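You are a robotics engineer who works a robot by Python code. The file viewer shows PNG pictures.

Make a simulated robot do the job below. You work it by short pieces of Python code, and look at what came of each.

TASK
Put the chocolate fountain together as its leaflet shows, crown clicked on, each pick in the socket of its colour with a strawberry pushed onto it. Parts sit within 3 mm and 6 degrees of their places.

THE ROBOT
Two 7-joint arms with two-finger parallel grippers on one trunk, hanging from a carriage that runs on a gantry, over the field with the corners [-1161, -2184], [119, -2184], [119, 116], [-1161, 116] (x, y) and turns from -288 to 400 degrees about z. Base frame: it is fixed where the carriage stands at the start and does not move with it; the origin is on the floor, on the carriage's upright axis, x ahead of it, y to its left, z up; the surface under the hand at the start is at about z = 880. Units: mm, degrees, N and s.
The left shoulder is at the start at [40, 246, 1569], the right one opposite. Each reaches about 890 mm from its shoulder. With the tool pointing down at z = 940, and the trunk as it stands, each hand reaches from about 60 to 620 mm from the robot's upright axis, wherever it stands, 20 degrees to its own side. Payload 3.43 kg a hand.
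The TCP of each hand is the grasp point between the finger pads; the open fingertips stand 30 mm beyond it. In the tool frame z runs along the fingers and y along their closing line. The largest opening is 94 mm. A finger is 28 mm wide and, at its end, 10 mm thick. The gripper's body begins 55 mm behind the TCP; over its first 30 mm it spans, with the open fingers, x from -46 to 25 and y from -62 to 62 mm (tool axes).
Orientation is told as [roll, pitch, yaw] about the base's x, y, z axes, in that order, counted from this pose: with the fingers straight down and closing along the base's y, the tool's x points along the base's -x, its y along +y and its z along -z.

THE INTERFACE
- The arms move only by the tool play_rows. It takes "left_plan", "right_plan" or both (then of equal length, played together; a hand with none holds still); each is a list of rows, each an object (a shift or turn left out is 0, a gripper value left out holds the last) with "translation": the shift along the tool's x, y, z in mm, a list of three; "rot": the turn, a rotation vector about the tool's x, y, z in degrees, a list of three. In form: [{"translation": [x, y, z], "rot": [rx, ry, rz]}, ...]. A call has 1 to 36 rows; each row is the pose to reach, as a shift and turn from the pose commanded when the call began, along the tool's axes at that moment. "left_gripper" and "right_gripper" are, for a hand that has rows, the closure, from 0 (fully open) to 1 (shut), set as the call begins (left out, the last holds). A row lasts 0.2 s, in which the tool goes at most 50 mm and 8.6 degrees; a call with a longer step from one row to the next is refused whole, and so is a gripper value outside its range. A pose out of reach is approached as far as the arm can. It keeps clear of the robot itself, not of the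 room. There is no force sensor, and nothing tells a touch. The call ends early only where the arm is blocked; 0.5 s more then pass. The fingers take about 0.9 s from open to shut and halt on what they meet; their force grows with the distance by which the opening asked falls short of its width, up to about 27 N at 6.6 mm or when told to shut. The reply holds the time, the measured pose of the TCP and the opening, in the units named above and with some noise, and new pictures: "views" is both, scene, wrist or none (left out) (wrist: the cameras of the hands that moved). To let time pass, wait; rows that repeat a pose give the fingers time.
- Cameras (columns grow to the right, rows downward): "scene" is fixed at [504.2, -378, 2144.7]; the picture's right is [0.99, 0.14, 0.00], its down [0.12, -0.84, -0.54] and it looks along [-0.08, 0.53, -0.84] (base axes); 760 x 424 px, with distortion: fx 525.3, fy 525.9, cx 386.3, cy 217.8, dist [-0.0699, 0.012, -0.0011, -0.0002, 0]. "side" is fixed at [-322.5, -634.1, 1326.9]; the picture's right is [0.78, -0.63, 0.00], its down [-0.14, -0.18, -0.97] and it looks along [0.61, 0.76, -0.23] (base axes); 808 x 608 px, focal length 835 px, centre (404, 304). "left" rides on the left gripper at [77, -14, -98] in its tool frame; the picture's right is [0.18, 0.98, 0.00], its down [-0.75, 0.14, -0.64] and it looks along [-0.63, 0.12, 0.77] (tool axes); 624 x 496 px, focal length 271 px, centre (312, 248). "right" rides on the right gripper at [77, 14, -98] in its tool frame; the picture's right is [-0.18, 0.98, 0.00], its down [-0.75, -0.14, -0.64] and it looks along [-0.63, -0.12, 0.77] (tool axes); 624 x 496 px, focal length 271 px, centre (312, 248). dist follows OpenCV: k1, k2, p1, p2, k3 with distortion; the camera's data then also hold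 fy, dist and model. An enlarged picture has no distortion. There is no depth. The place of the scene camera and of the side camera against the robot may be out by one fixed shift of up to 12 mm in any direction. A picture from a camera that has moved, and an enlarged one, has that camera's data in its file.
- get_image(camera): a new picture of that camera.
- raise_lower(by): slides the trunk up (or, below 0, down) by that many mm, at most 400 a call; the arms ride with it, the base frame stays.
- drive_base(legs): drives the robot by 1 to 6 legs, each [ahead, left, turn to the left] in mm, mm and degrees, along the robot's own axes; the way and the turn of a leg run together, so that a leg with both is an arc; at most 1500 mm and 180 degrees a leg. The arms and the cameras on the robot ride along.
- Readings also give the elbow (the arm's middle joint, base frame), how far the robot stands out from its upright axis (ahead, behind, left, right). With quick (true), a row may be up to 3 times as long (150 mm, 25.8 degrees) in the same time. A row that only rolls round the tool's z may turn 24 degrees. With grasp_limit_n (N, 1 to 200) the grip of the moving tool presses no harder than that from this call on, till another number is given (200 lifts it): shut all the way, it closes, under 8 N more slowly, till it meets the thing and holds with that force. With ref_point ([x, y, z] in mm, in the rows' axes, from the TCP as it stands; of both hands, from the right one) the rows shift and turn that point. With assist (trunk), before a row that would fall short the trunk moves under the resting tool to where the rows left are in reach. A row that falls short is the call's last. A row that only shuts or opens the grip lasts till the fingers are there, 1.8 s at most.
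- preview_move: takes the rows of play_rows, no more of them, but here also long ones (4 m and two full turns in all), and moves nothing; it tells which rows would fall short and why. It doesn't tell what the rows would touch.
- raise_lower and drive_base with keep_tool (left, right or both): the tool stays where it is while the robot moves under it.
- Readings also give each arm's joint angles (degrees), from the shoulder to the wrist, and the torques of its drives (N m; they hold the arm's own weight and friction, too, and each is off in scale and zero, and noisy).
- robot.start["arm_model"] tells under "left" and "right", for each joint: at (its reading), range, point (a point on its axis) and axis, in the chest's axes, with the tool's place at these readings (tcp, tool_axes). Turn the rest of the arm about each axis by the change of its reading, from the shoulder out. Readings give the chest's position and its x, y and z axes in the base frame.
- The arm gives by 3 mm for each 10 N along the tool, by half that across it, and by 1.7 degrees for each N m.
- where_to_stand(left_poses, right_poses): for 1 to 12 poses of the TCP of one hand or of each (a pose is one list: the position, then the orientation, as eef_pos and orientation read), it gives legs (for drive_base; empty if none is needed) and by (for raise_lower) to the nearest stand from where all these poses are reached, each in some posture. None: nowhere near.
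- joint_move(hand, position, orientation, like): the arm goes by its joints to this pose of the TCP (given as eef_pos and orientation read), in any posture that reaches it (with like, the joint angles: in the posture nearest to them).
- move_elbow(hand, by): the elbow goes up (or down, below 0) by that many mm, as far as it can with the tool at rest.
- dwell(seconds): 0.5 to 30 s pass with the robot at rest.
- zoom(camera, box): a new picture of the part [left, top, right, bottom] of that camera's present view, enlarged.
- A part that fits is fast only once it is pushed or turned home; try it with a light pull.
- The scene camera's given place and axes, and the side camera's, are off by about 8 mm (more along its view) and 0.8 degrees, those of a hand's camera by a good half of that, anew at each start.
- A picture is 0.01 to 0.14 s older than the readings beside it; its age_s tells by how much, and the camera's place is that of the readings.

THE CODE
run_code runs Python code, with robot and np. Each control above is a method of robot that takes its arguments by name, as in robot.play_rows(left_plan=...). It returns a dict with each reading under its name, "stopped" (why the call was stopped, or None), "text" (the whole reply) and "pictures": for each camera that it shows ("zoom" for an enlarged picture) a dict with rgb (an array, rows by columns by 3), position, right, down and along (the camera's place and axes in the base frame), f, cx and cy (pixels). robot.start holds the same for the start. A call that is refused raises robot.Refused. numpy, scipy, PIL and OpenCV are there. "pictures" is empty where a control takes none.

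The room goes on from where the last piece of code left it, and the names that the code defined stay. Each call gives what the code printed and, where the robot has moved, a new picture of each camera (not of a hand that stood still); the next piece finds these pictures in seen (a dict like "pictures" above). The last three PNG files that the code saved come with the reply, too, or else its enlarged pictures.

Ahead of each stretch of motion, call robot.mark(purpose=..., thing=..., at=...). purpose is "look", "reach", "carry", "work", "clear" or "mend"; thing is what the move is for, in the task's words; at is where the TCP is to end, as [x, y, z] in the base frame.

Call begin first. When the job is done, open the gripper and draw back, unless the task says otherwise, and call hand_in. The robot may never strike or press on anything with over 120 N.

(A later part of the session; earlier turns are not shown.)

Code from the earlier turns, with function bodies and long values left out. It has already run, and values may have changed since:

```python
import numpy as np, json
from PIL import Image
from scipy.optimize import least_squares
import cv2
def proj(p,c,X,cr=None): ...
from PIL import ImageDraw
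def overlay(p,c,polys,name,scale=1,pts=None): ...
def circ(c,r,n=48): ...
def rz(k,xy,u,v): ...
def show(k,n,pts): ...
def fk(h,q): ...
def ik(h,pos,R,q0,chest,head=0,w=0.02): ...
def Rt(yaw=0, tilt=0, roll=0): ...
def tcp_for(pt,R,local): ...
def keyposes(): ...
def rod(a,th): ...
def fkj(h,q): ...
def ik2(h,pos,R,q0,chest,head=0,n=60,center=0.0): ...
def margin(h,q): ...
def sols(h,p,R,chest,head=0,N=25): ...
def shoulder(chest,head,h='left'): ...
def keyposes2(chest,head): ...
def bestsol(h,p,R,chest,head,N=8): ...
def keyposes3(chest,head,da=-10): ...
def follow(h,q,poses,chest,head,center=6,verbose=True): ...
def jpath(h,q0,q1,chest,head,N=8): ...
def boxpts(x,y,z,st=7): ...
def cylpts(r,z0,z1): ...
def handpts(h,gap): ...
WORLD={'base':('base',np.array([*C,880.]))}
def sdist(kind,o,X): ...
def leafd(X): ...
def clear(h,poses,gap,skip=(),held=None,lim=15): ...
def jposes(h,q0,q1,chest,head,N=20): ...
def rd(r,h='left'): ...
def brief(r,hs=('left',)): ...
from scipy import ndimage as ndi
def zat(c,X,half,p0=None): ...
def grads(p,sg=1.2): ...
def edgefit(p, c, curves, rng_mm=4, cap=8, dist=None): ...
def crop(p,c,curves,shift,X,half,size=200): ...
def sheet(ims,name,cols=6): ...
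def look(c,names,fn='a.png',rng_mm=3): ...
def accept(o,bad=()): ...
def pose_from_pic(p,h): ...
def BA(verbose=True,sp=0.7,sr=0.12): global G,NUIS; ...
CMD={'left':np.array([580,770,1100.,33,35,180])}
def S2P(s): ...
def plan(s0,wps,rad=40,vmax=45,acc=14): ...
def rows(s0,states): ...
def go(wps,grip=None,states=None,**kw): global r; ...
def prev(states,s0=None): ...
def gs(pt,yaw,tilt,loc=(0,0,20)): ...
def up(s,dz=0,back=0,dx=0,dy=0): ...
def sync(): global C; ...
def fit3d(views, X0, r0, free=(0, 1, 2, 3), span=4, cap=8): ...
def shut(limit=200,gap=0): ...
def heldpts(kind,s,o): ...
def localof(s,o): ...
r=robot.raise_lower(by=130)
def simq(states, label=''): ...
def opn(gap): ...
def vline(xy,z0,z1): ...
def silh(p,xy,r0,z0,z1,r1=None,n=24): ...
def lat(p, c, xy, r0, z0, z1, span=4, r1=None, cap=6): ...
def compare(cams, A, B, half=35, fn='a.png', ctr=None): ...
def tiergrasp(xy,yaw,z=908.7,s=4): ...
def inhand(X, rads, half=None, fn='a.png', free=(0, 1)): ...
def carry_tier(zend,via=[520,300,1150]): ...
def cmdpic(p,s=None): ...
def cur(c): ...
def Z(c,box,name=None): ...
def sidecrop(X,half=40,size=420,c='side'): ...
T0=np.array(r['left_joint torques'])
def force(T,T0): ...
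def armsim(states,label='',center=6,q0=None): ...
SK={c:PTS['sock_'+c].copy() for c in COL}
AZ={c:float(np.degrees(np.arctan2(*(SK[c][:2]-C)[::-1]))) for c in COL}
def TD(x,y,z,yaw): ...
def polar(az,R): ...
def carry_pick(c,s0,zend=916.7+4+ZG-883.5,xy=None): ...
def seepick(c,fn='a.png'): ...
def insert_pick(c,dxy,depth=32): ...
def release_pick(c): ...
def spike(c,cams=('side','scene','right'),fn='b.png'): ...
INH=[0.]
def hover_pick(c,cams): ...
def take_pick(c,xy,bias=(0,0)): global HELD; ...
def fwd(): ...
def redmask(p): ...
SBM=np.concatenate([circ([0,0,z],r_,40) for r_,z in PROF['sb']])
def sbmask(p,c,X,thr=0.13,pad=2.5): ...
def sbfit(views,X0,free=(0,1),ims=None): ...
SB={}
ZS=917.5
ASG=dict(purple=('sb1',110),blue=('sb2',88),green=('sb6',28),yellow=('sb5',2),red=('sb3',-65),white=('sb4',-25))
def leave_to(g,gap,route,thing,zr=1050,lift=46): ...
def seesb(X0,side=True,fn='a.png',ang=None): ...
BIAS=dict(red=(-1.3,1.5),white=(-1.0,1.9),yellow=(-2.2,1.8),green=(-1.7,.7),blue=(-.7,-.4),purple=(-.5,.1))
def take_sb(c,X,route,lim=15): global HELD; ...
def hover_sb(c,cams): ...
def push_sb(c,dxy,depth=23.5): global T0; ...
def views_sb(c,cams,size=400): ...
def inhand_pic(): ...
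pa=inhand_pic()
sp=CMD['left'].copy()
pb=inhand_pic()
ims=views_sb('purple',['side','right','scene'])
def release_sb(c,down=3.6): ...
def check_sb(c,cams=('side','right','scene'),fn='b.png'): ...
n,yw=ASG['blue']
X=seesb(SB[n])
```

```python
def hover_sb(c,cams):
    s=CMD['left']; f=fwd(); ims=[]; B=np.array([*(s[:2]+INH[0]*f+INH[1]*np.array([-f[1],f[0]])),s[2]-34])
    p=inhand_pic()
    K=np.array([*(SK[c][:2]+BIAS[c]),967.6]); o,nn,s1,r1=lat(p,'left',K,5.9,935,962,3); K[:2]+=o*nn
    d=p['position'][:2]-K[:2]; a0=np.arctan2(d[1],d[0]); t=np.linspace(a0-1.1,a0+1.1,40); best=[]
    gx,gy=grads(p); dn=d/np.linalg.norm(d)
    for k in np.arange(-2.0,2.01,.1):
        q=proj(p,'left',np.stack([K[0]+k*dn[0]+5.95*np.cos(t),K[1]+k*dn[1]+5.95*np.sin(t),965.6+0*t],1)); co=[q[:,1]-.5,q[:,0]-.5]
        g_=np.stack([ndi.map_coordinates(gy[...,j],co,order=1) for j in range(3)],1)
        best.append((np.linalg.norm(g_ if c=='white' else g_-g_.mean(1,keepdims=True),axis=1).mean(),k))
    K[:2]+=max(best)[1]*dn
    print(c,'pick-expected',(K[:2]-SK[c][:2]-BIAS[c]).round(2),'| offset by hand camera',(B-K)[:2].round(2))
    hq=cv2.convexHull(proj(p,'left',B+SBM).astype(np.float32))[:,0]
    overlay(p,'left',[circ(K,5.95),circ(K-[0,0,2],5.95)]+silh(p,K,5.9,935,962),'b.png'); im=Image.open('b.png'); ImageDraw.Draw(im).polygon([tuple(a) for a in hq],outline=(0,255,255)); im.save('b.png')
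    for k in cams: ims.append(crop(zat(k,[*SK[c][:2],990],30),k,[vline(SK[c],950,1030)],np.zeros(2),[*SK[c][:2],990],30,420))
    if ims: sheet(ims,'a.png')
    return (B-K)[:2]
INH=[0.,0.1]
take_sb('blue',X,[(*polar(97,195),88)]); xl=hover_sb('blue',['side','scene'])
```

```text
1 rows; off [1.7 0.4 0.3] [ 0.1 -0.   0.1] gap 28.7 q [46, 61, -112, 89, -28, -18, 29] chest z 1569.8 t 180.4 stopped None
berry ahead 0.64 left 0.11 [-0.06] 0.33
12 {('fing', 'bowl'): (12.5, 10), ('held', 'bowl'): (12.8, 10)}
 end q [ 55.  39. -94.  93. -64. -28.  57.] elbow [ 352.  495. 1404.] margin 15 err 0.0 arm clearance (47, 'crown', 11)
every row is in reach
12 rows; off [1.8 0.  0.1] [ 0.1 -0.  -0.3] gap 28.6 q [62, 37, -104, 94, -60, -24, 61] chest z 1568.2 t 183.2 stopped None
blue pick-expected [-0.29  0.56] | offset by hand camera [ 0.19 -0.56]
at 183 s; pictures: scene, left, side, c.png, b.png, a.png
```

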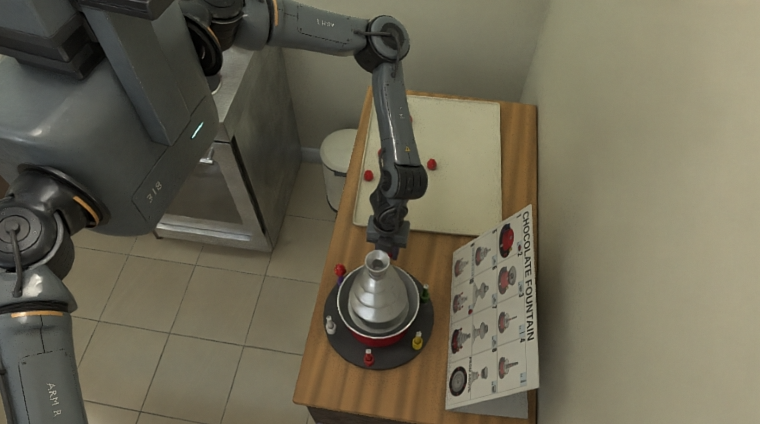

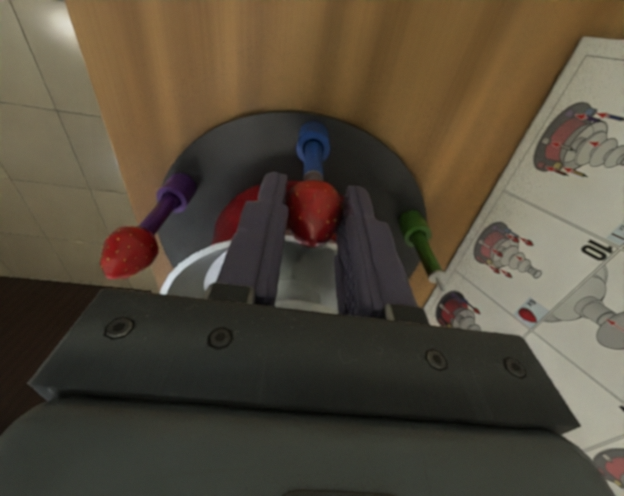

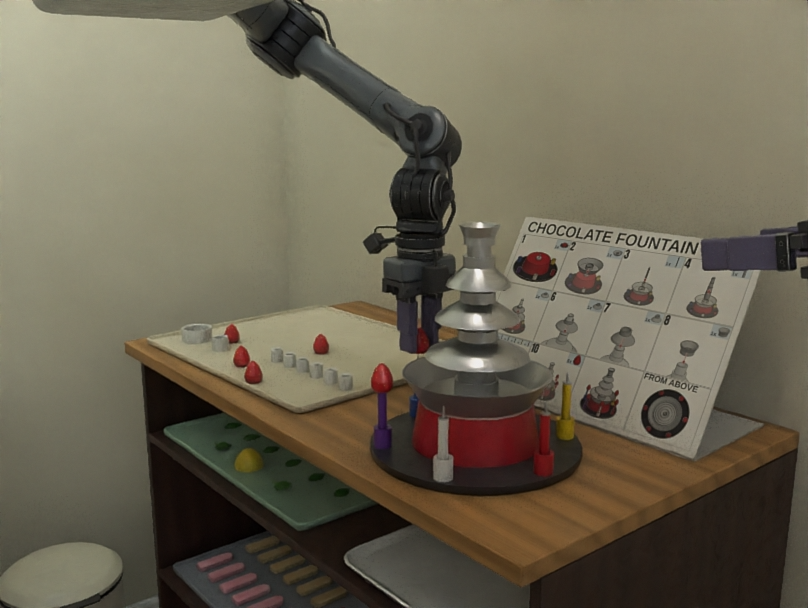

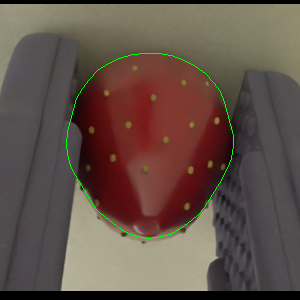

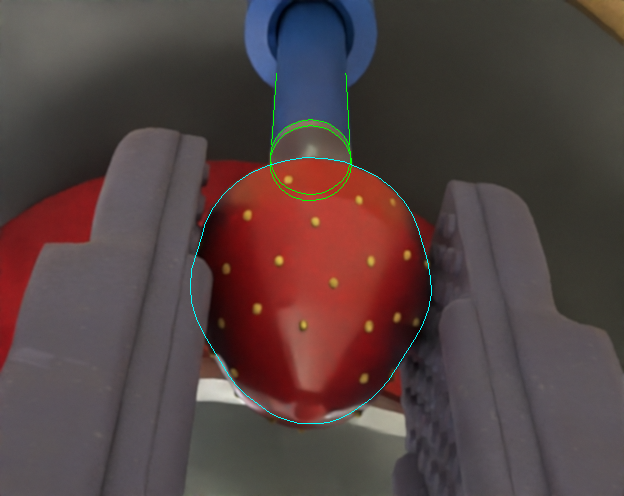

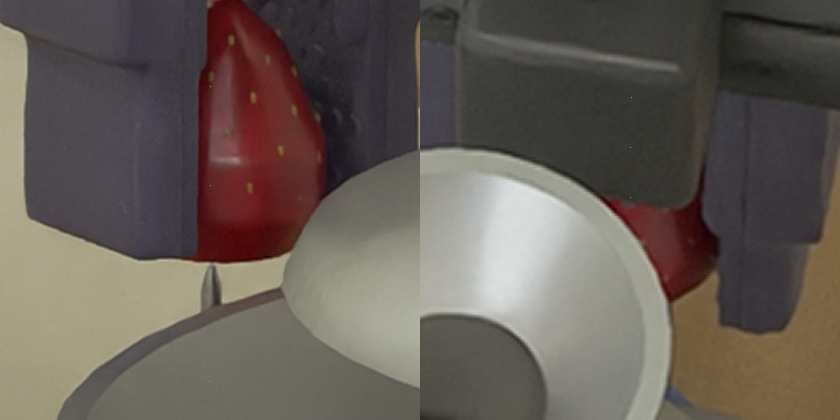

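```python
c='blue'; X=np.array([*SK[c][:2],995.]); p=zat('side',X,30)
ims=[]; B=np.array([*SK[c][:2],986.]); 
d=np.array(B[:2])-p['position'][:2]; d/=np.linalg.norm(d); nn=np.array([d[1],-d[0]])
pts,sc=sbmask(p,'side',B+[*(1.5*nn),0],pad=3)
def sidefit(p,cn,B,ang):
    d=np.array(B[:2])-p['position'][:2]; d/=np.linalg.norm(d); nn=np.array([d[1],-d[0]])
    pts,sc=sbmask(p,cn,B,pad=3.5); a=np.radians(ang); D=np.stack([np.cos(a),np.sin(a)],1); h=(pts@D.T).max(0)
    s=least_squares(lambda x:((proj(p,cn,B+[*(x[0]*nn),x[1]]+SBM)@D.T).max(0)-h)/sc,[0,0],loss='soft_l1',f_scale=.3)
    return s.x.round(2),s.fun.round(1),nn
print(sidefit(p,'side',B,[255,270,285,300,315,330,345,0,75,90]))
print('spike',lat(p,'side',SK[c],1.65,975.5,979,3)[::2])
im=crop(p,'side',[vline(SK[c],960,1030)],np.zeros(2),X,32,800); im.save('a.png')
pl=zat('left',[*SK[c][:2],935],40)
print('socket top',fit3d([(pl,'left')],[*(SK[c][:2]+BIAS[c]),916.7],12,free=(0,1),span=2.5),SK[c][:2]+BIAS[c])
pg=zat('left',[*SK['green'][:2],968],25); print('green cap',fit3d([(pg,'left')],[*SK['green'][:2],967.6],6,free=(0,1),span=3),SK['green'])
```

```text
(array([ 1.92, -0.74]), array([ 0.2,  0.3,  0. , -0.2, -0. , -0.3,  0.1,  0.2,  0.1,  0.1]), array([ 0.76070889, -0.6490932 ]))
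spike (np.float64(0.20000000000000284), np.float64(15.483791515011628))
socket top (np.float64(4.102310400020985), array([424.66395975, 243.31760655, 916.7       ,  12.        ])) [425.15481004 242.53916393]
green cap (np.float64(4.673183449499708), array([531.7377596 , 178.14732942, 967.6       ,   6.        ])) [531.65815467 177.89437362 916.87419788]
at 183 s; pictures: a.png
```

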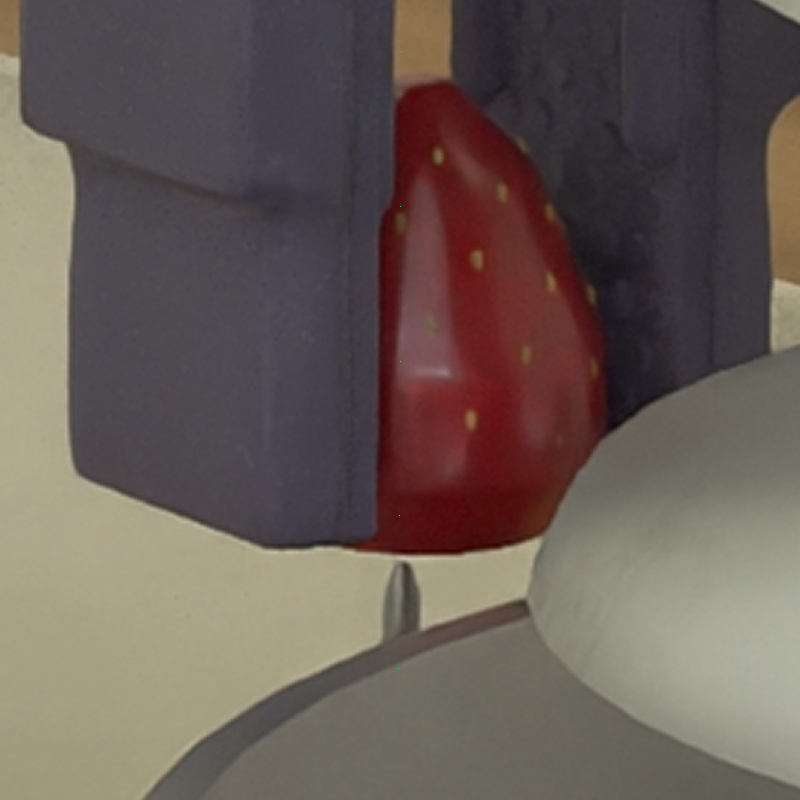

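```python
push_sb('blue',[-.3,1.9],22.5)
pa=inhand_pic()
X=np.array([*SK['blue'][:2],990.]); sheet([sidecrop(X,30,496),Image.fromarray(pa['rgb'])],'a.png')
```

```text
5 rows; off [0.2 0.  4. ] [ 0.1  0.1 -0.3] gap 28.6 q [60, 36, -105, 91, -57, -24, 59] chest z 1568.5 t 184.4 stopped None
force [-1.7  1.3 11.9]
at 184 s; pictures: scene, left, side, a.png
```

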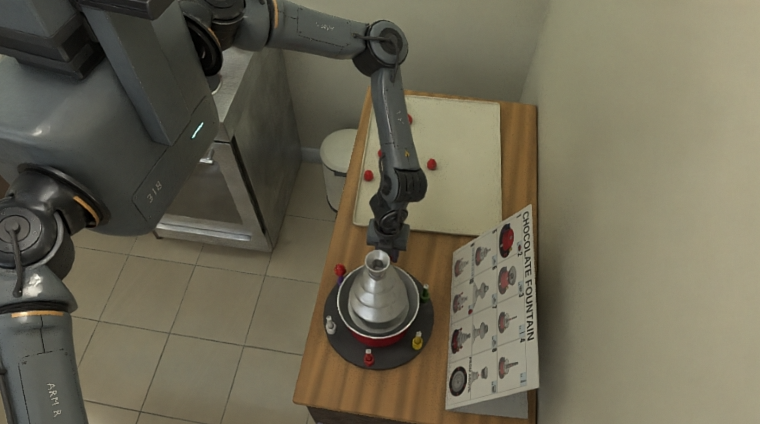

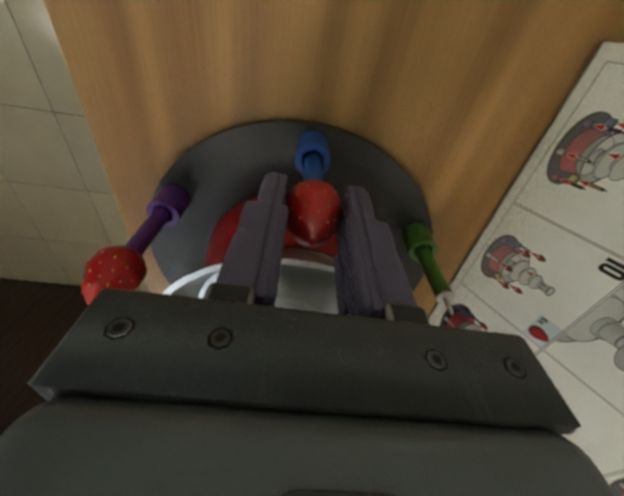

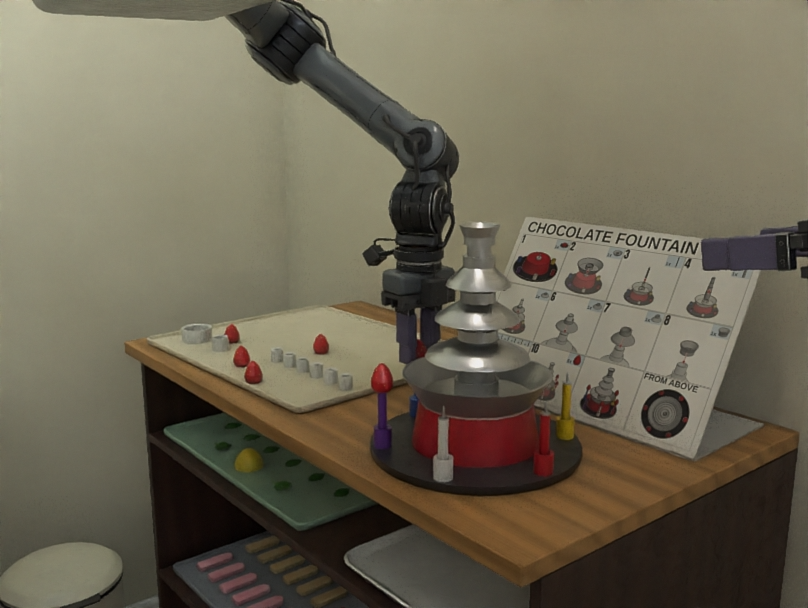

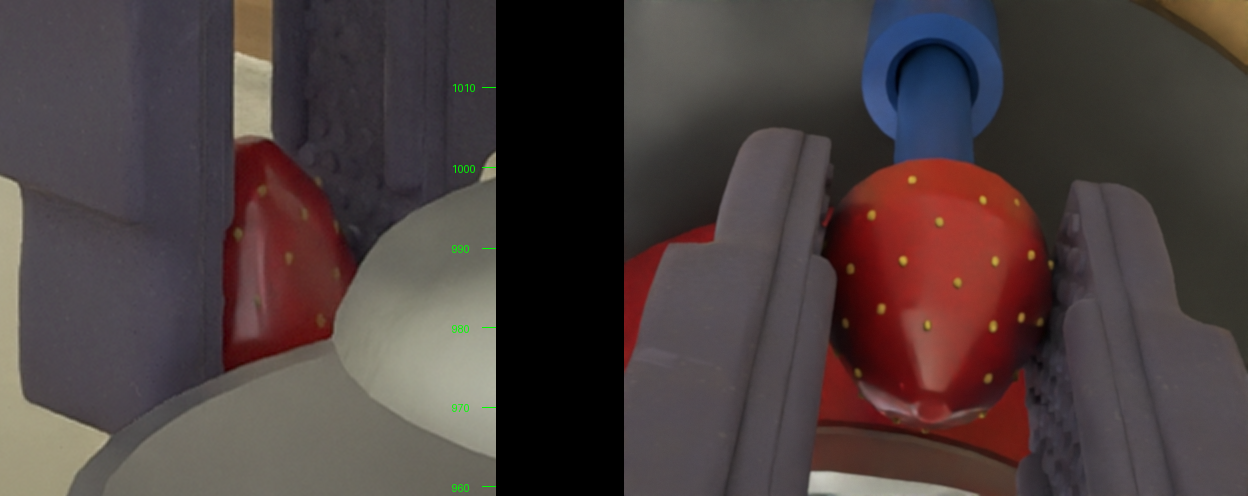

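```python
def pull_sb(c,cams=(),lift=16):
    go([(up(CMD['left'],lift),8)]); print('force',force(r['left_joint torques'],T0))
    s=CMD['left']; p=inhand_pic(); K=np.array([*(s[:2]+INH[0]*fwd()),967.6])
    overlay(p,'left',[circ(K-[0,0,2],5.95)[::1]],'c.png')
    sheet([Image.open('c.png')]+[sidecrop([*SK[c][:2],980],30,496,k) for k in cams],'c.png')
pull_sb('blue')
```

```text
2 rows; off [-0.8 -0.9 -1.3] [ 0.1 -0.  -0.3] gap 28.6 q [61, 37, -104, 93, -59, -24, 60] chest z 1568.2 t 185.3 stopped None
force [-0.6  0.9  2.4]
at 185 s; pictures: scene, left, side, c.png
```

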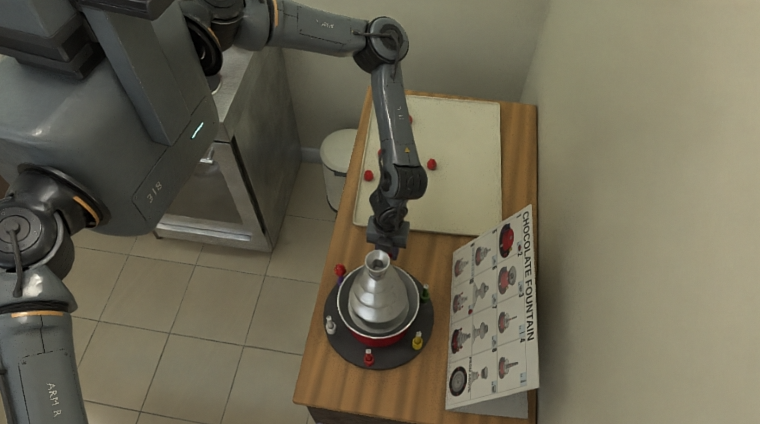

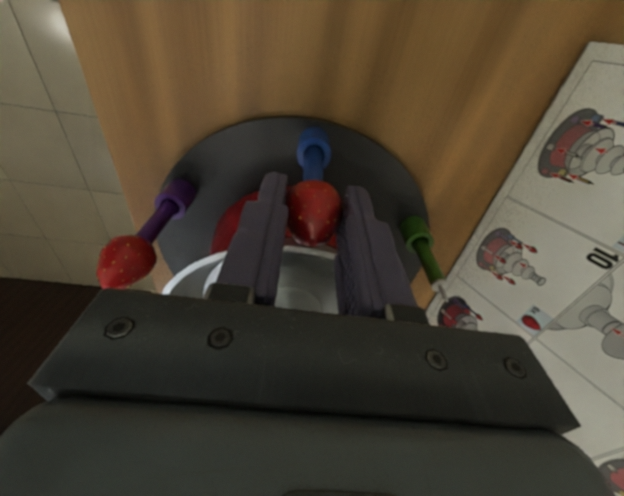

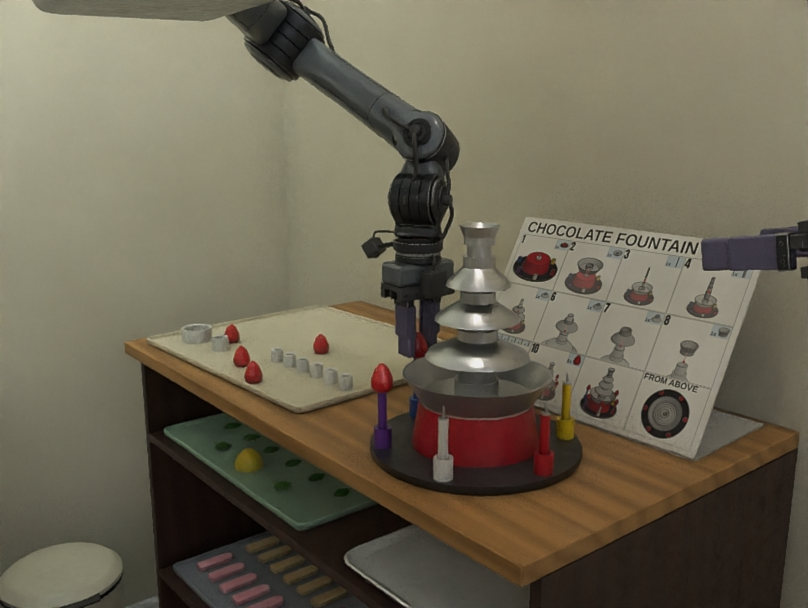

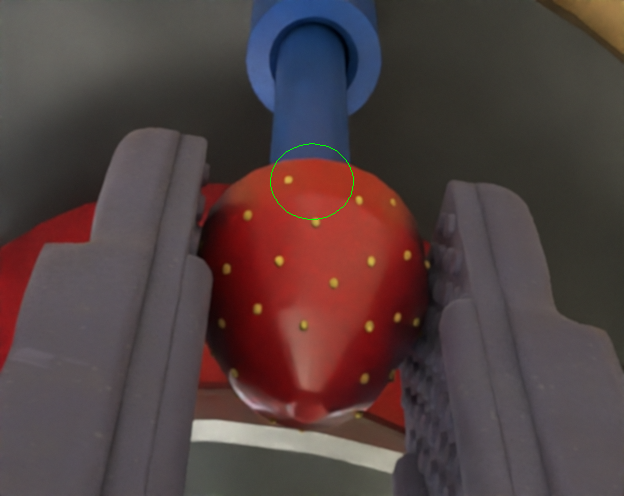

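```python
def release_sb(c,down=12.6):
    n=ASG[c][0]
    go([(up(CMD['left'],-down),8)]); print('force',force(r['left_joint torques'],T0))
    WORLD[n][1][:]=[*CMD['left'][:2],967.6]
    robot.mark(purpose='clear',thing='strawberry',at=up(CMD['left'],55)[:3].tolist())
    opn(42)
release_sb('blue')
n,yw=ASG['green']
leave_to(TD(*SB[n][:2],ZS,yw),42,[(*polar(85,200),82)],'strawberry',zr=1060,lift=40)
X=seesb(SB[n]); check_sb('blue',('side','scene'))
```

```text
2 rows; off [1.3 0.2 0. ] [ 0.1  0.1 -0.3] gap 28.6 q [60, 37, -104, 91, -57, -24, 59] chest z 1568.3 t 186.4 stopped None
force [-1.2  1.1  6. ]
1 rows; off [ 0.9 -0.1  0.6] [0.  0.1 0.2] gap 41.8 q [60, 36, -104, 91, -57, -24, 59] chest z 1568.2 t 187.4 stopped None
15 {('fing', 'bowl'): (14.9, 0), ('fing', 'sb2'): (8.2, 0), ('fing', 'sb6'): (6.2, 14), ('fing', 'tray'): (3.5, 14)}
 end q [ 43.  45. -90.  31. -44.  10. -62.] elbow [ 305.  535. 1378.] margin 18 err 0.0 arm clearance (48, 'crown', 0)
every row is in reach
15 rows; off [ 0.3  0.9 -0.1] [-0.1 -0.  -0. ] gap 41.8 q [51, 46, -118, 38, -31, 19, -42] chest z 1570.5 t 190.9 stopped None
berry ahead -0.5 left 0.19 [0.45] 0.38
at 191 s; pictures: scene, left, side, a.png, b.png
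```

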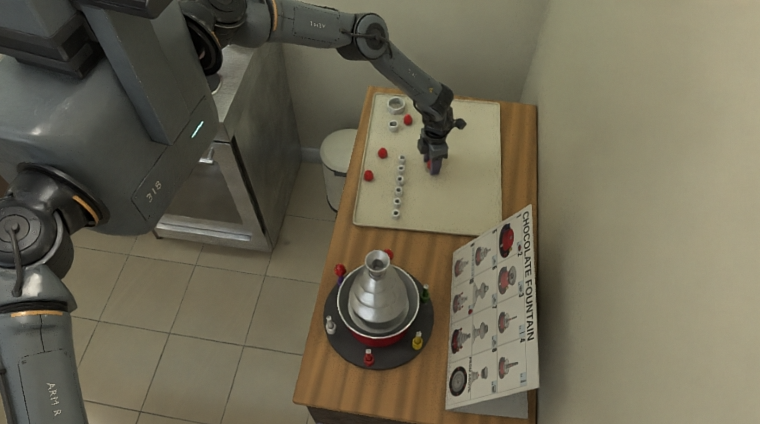

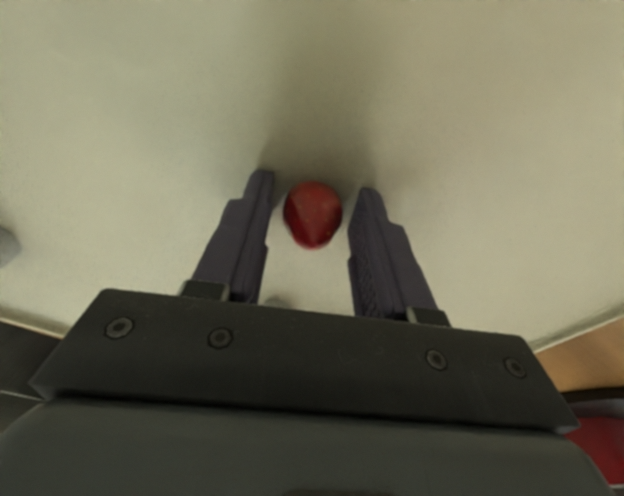

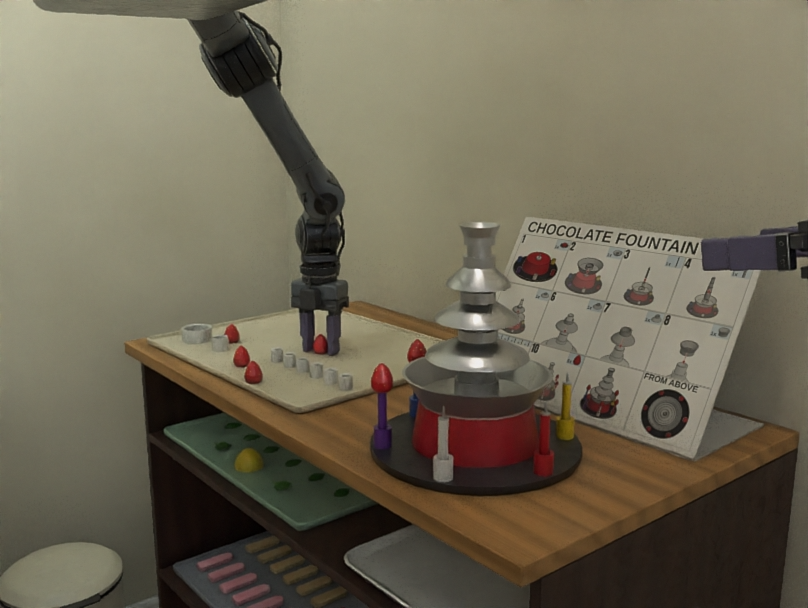

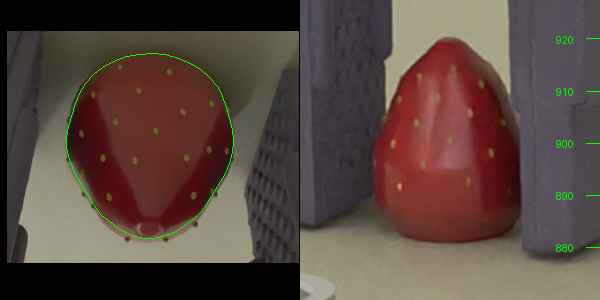

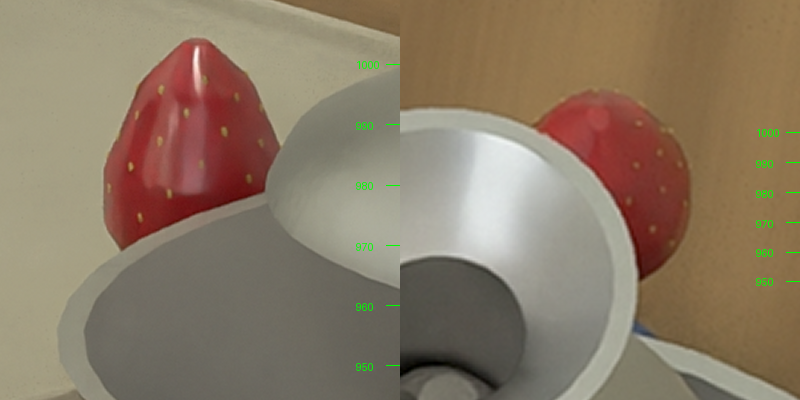

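```python
take_sb('green',X,[(*polar(52,200),AZ['green'])]); xl=hover_sb('green',['right','scene'])
```

```text
1 rows; off [0.5 1.1 0. ] [-0.  -0.1 -0.1] gap 28.7 q [51, 46, -118, 38, -31, 19, -42] chest z 1570.5 t 192.1 stopped None
berry ahead -0.42 left -0.09 [0.21] 0.4
16 {('fing', 'bowl'): (12.7, 14), ('held', 'bowl'): (12.2, 14)}
 end q [ 62.  21. -96.  64. -64. -17. -11.] elbow [ 391.  394. 1414.] margin 16 err 0.0 arm clearance (48, 'crown', 15)
every row is in reach
16 rows; off [ 0.2 -0.7 -1.2] [ 0.  -0.1 -0.1] gap 28.6 q [69, 20, -110, 67, -58, -8, -3] chest z 1569.3 t 195.7 stopped None
green pick-expected [ 0.92 -0.02] | offset by hand camera [-0.97  0.11]
at 196 s; pictures: scene, left, side, c.png, b.png, a.png
```

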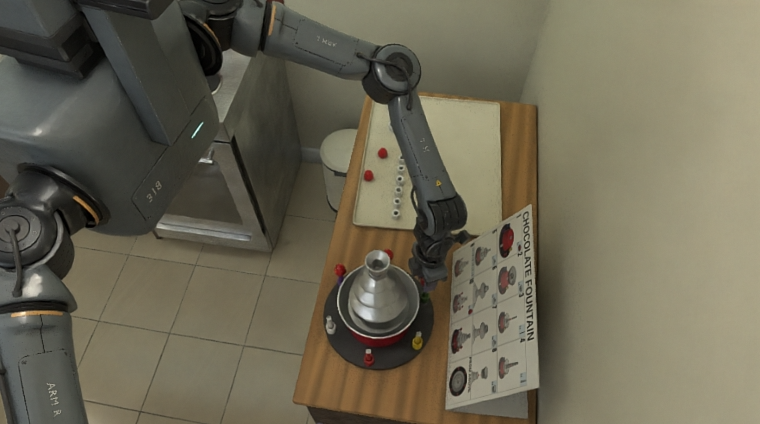

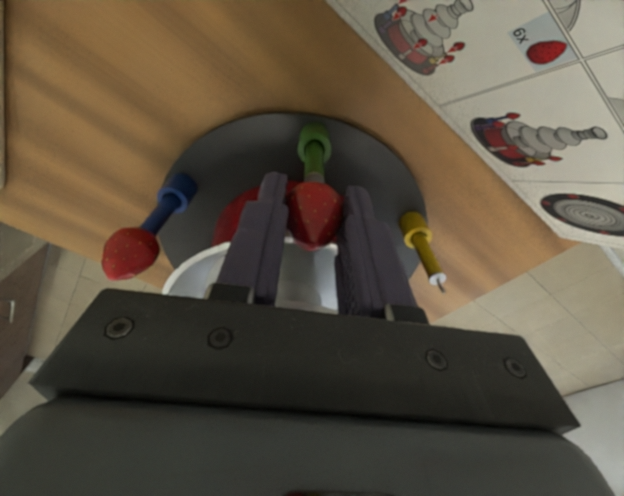

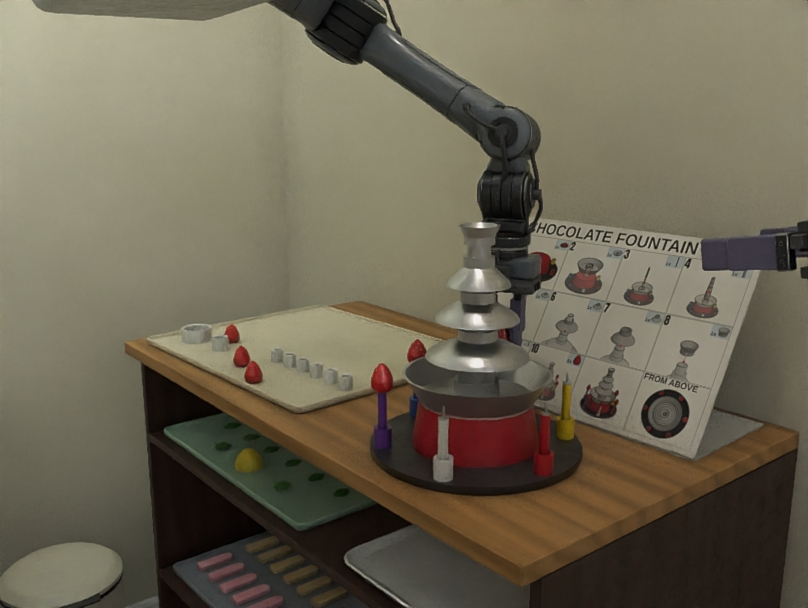

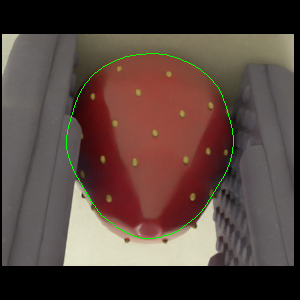

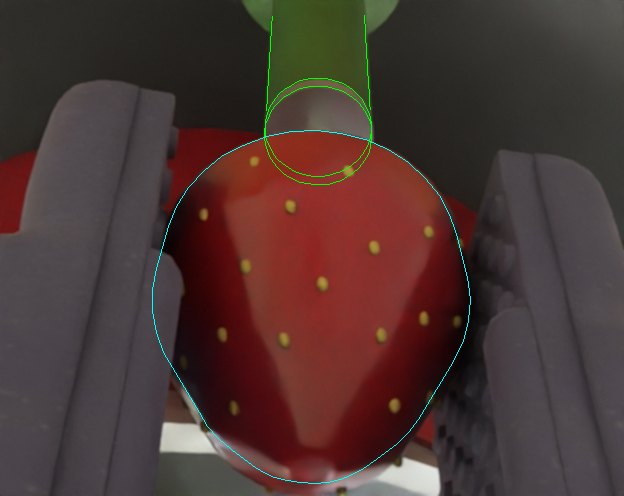

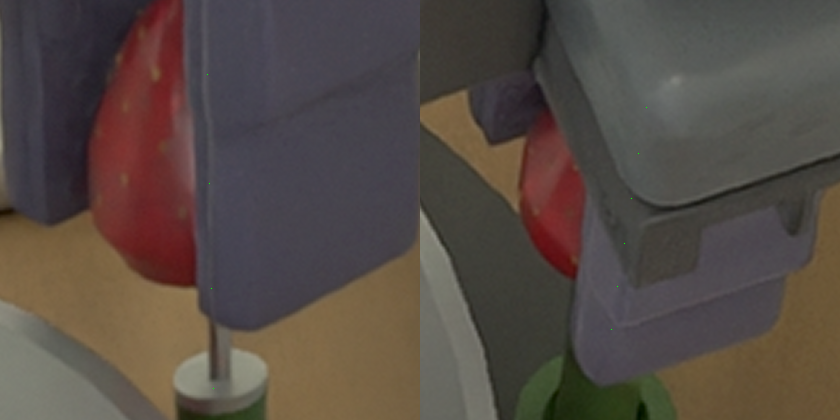

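```python
push_sb('green',[1.1,-.05],23)
pa=inhand_pic()
X=np.array([*SK['green'][:2],985.]); sheet([sidecrop(X,30,496,'right'),Image.fromarray(pa['rgb'])],'a.png')
```

```text
5 rows; off [ 0.2 -1.1  2. ] [ 0.1  0.  -0.1] gap 28.7 q [67, 18, -111, 62, -56, -7, -5] chest z 1569.5 t 197.0 stopped None
force [-1.2  0.3 10.5]
at 197 s; pictures: scene, left, side, a.png
```

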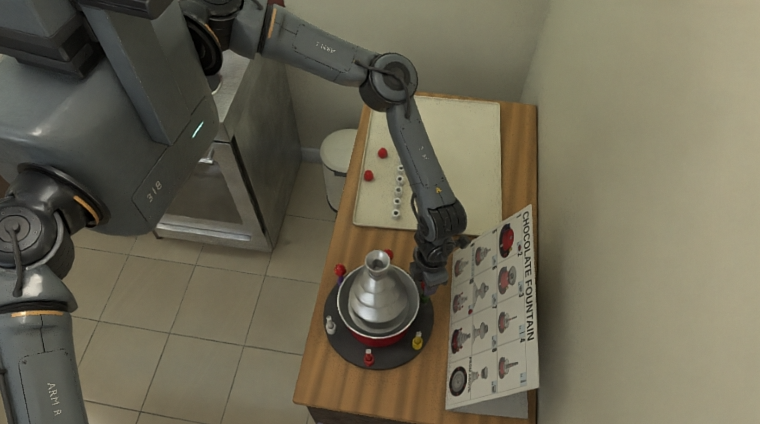

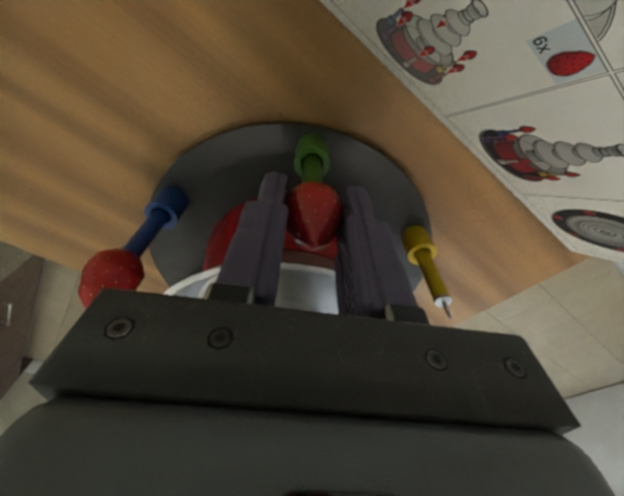

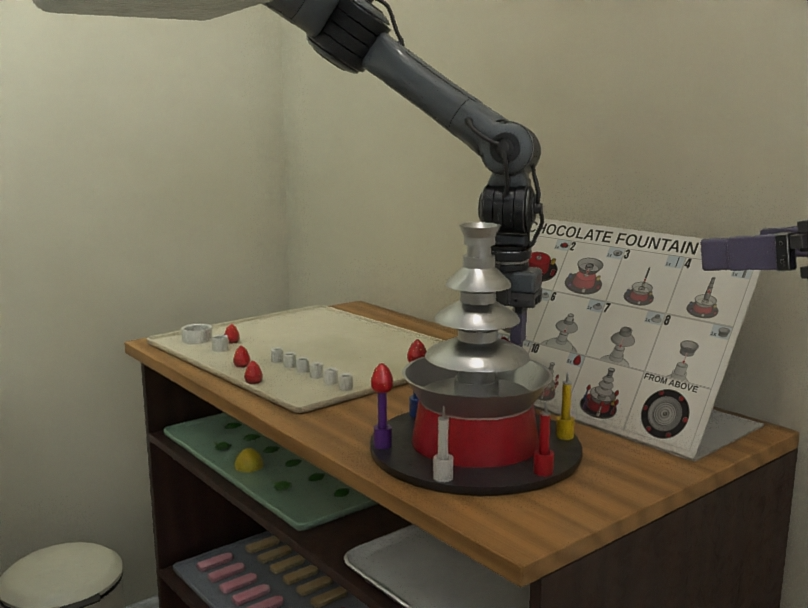

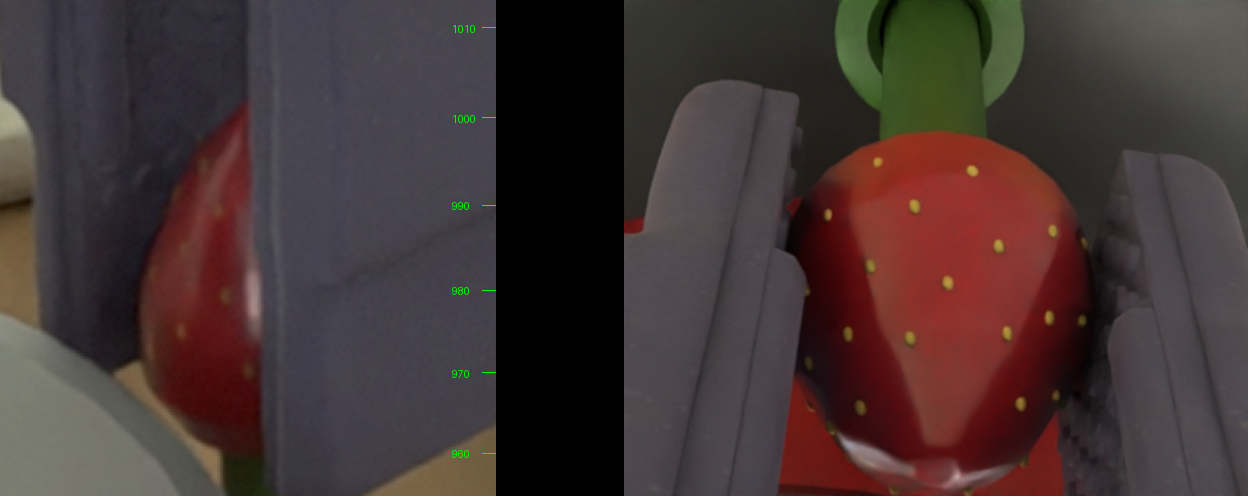

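```python
pull_sb('green',('right',),15)
```

```text
2 rows; off [0.4 0.4 0.8] [-0.  -0.1 -0.1] gap 28.6 q [68, 19, -110, 66, -57, -8, -4] chest z 1569.2 t 197.8 stopped None
force [-0.2  0.8  2.1]
at 198 s; pictures: scene, left, side, c.png
```

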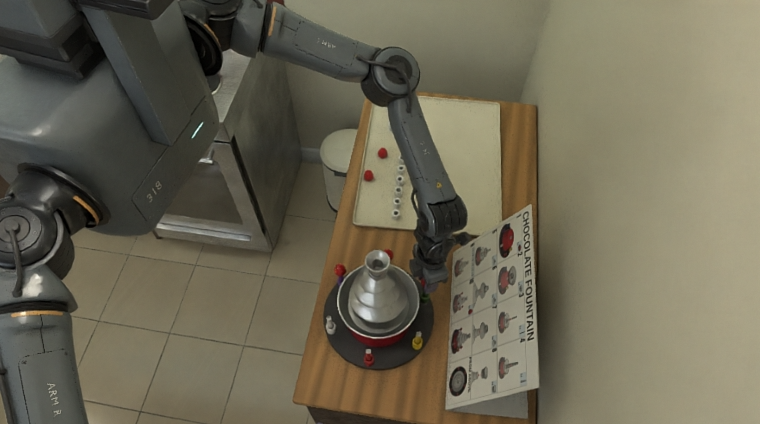

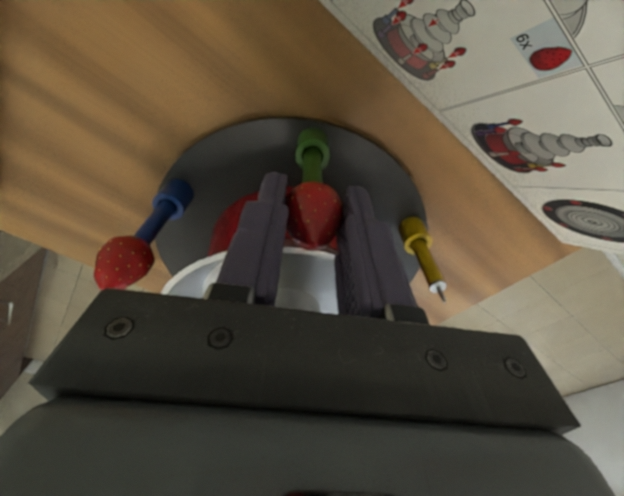

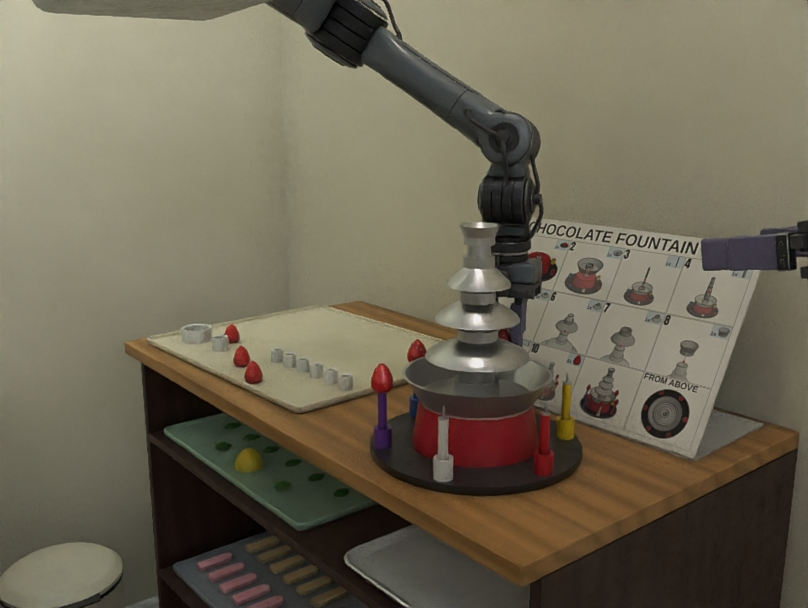

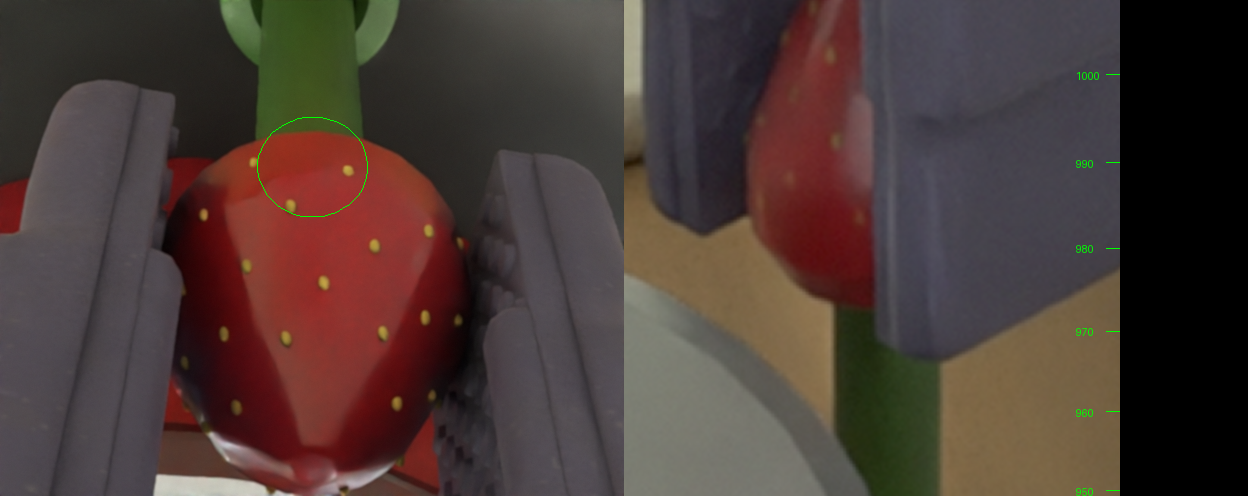

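```python
release_sb('green',12.2)
n,yw=ASG['yellow']
leave_to(TD(*SB[n][:2],ZS,yw),42,[(*polar(55,205),25)],'strawberry',zr=1064,lift=40)
X=seesb(SB[n]); check_sb('green',('right','scene'))
```

```text
2 rows; off [-0.6 -1.2 -0.6] [-0.  -0.1  0. ] gap 28.6 q [67, 18, -111, 63, -56, -8, -5] chest z 1569.2 t 198.6 stopped None
force [0.6 0.3 2.5]
1 rows; off [-0.7 -1.1 -0.7] [-0.  -0.1 -0.1] gap 41.5 q [67, 18, -111, 63, -56, -8, -5] chest z 1569.2 t 199.3 stopped None
17 {('fing', 'bowl'): (14.3, 0), ('fing', 'sb6'): (7.5, 0), ('fing', 'sb5'): (6.2, 16), ('fing', 'tray'): (3.5, 16)}
 end q [ 24.  68. -86.  86. -29. -16. -71.] elbow [ 208.  639. 1429.] margin 19 err 0.0 arm clearance (47, 'crown', 0)
every row is in reach
17 rows; off [ 1.4  0.6 -0.2] [0. 0. 0.] gap 41.5 q [50, 66, -123, 87, -20, -12, -60] chest z 1568.7 t 203.2 stopped None
berry ahead 0.16 left 0.63 [0.39] 0.42
at 203 s; pictures: scene, left, side, a.png, b.png
```

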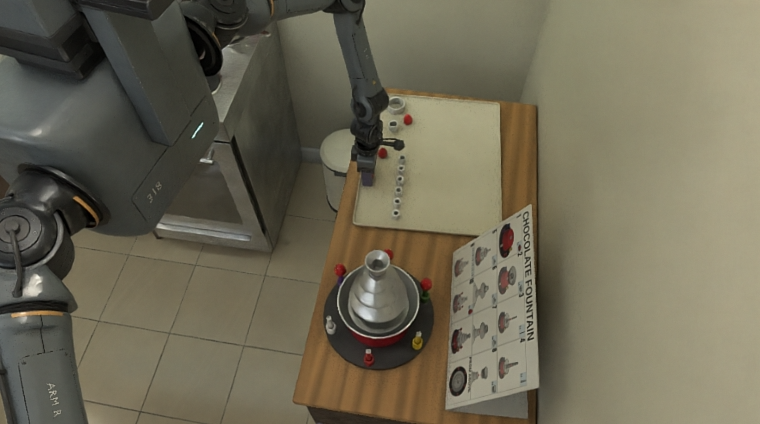

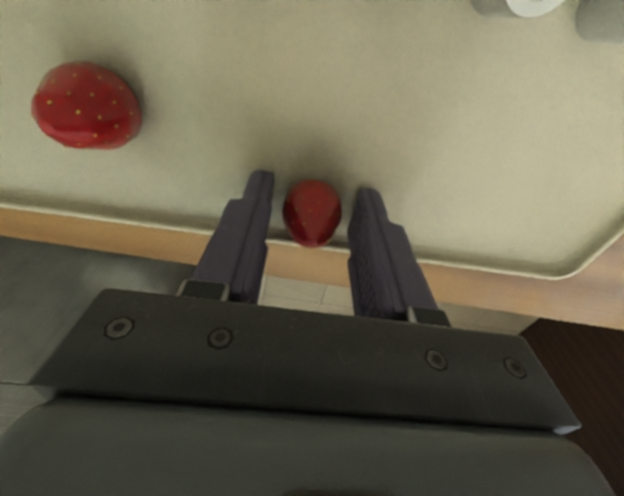

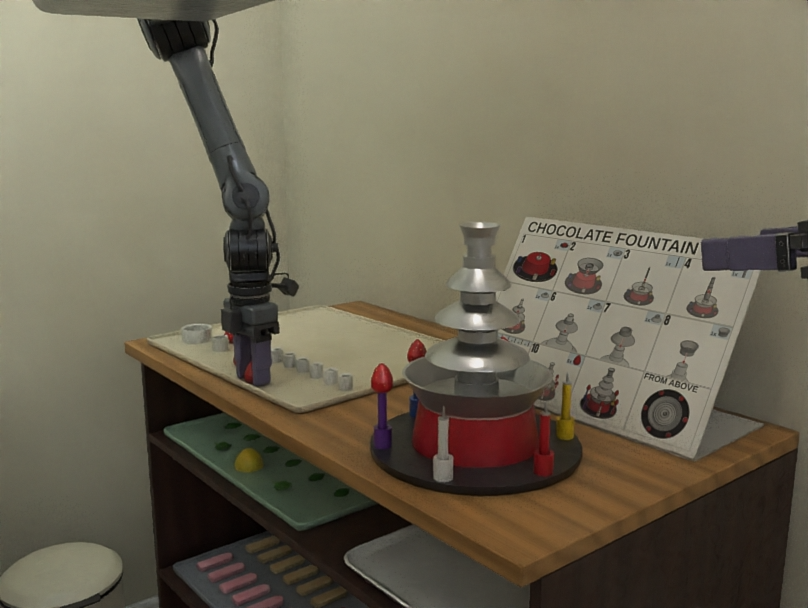

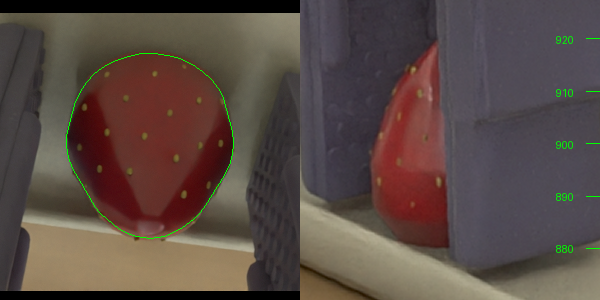

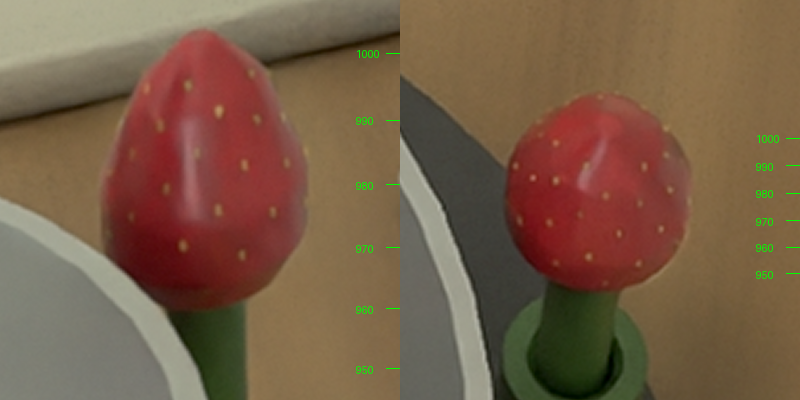

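```python
ZCS=1068.
take_sb('yellow',X,[(*polar(52,215),-3),(*polar(0,168),-18)]); xl=hover_sb('yellow',['side','right'])
```

```text
1 rows; off [ 1.5  0.7 -0.3] [0. 0. 0.] gap 28.0 q [50, 66, -123, 86, -20, -12, -60] chest z 1568.7 t 204.5 stopped None
berry ahead 0.24 left -0.03 [0.37] 0.55
20 {('fing', 'bowl'): (10.7, 18), ('held', 'bowl'): (11.0, 18)}
 end q [ 63.   0. -99.  44. -65. -12. -68.] elbow [ 384.  269. 1413.] margin 15 err 0.0 arm clearance (45, 'crown', 19)
every row is in reach
20 rows; off [0.7 0.3 0.6] [0.1 0.  0.1] gap 28.0 q [69, -2, -114, 47, -59, -1, -58] chest z 1569.5 t 209.0 stopped None
yellow pick-expected [ 0.66 -1.09] | offset by hand camera [-0.6   1.18]
at 209 s; pictures: scene, left, side, c.png, b.png, a.png
```

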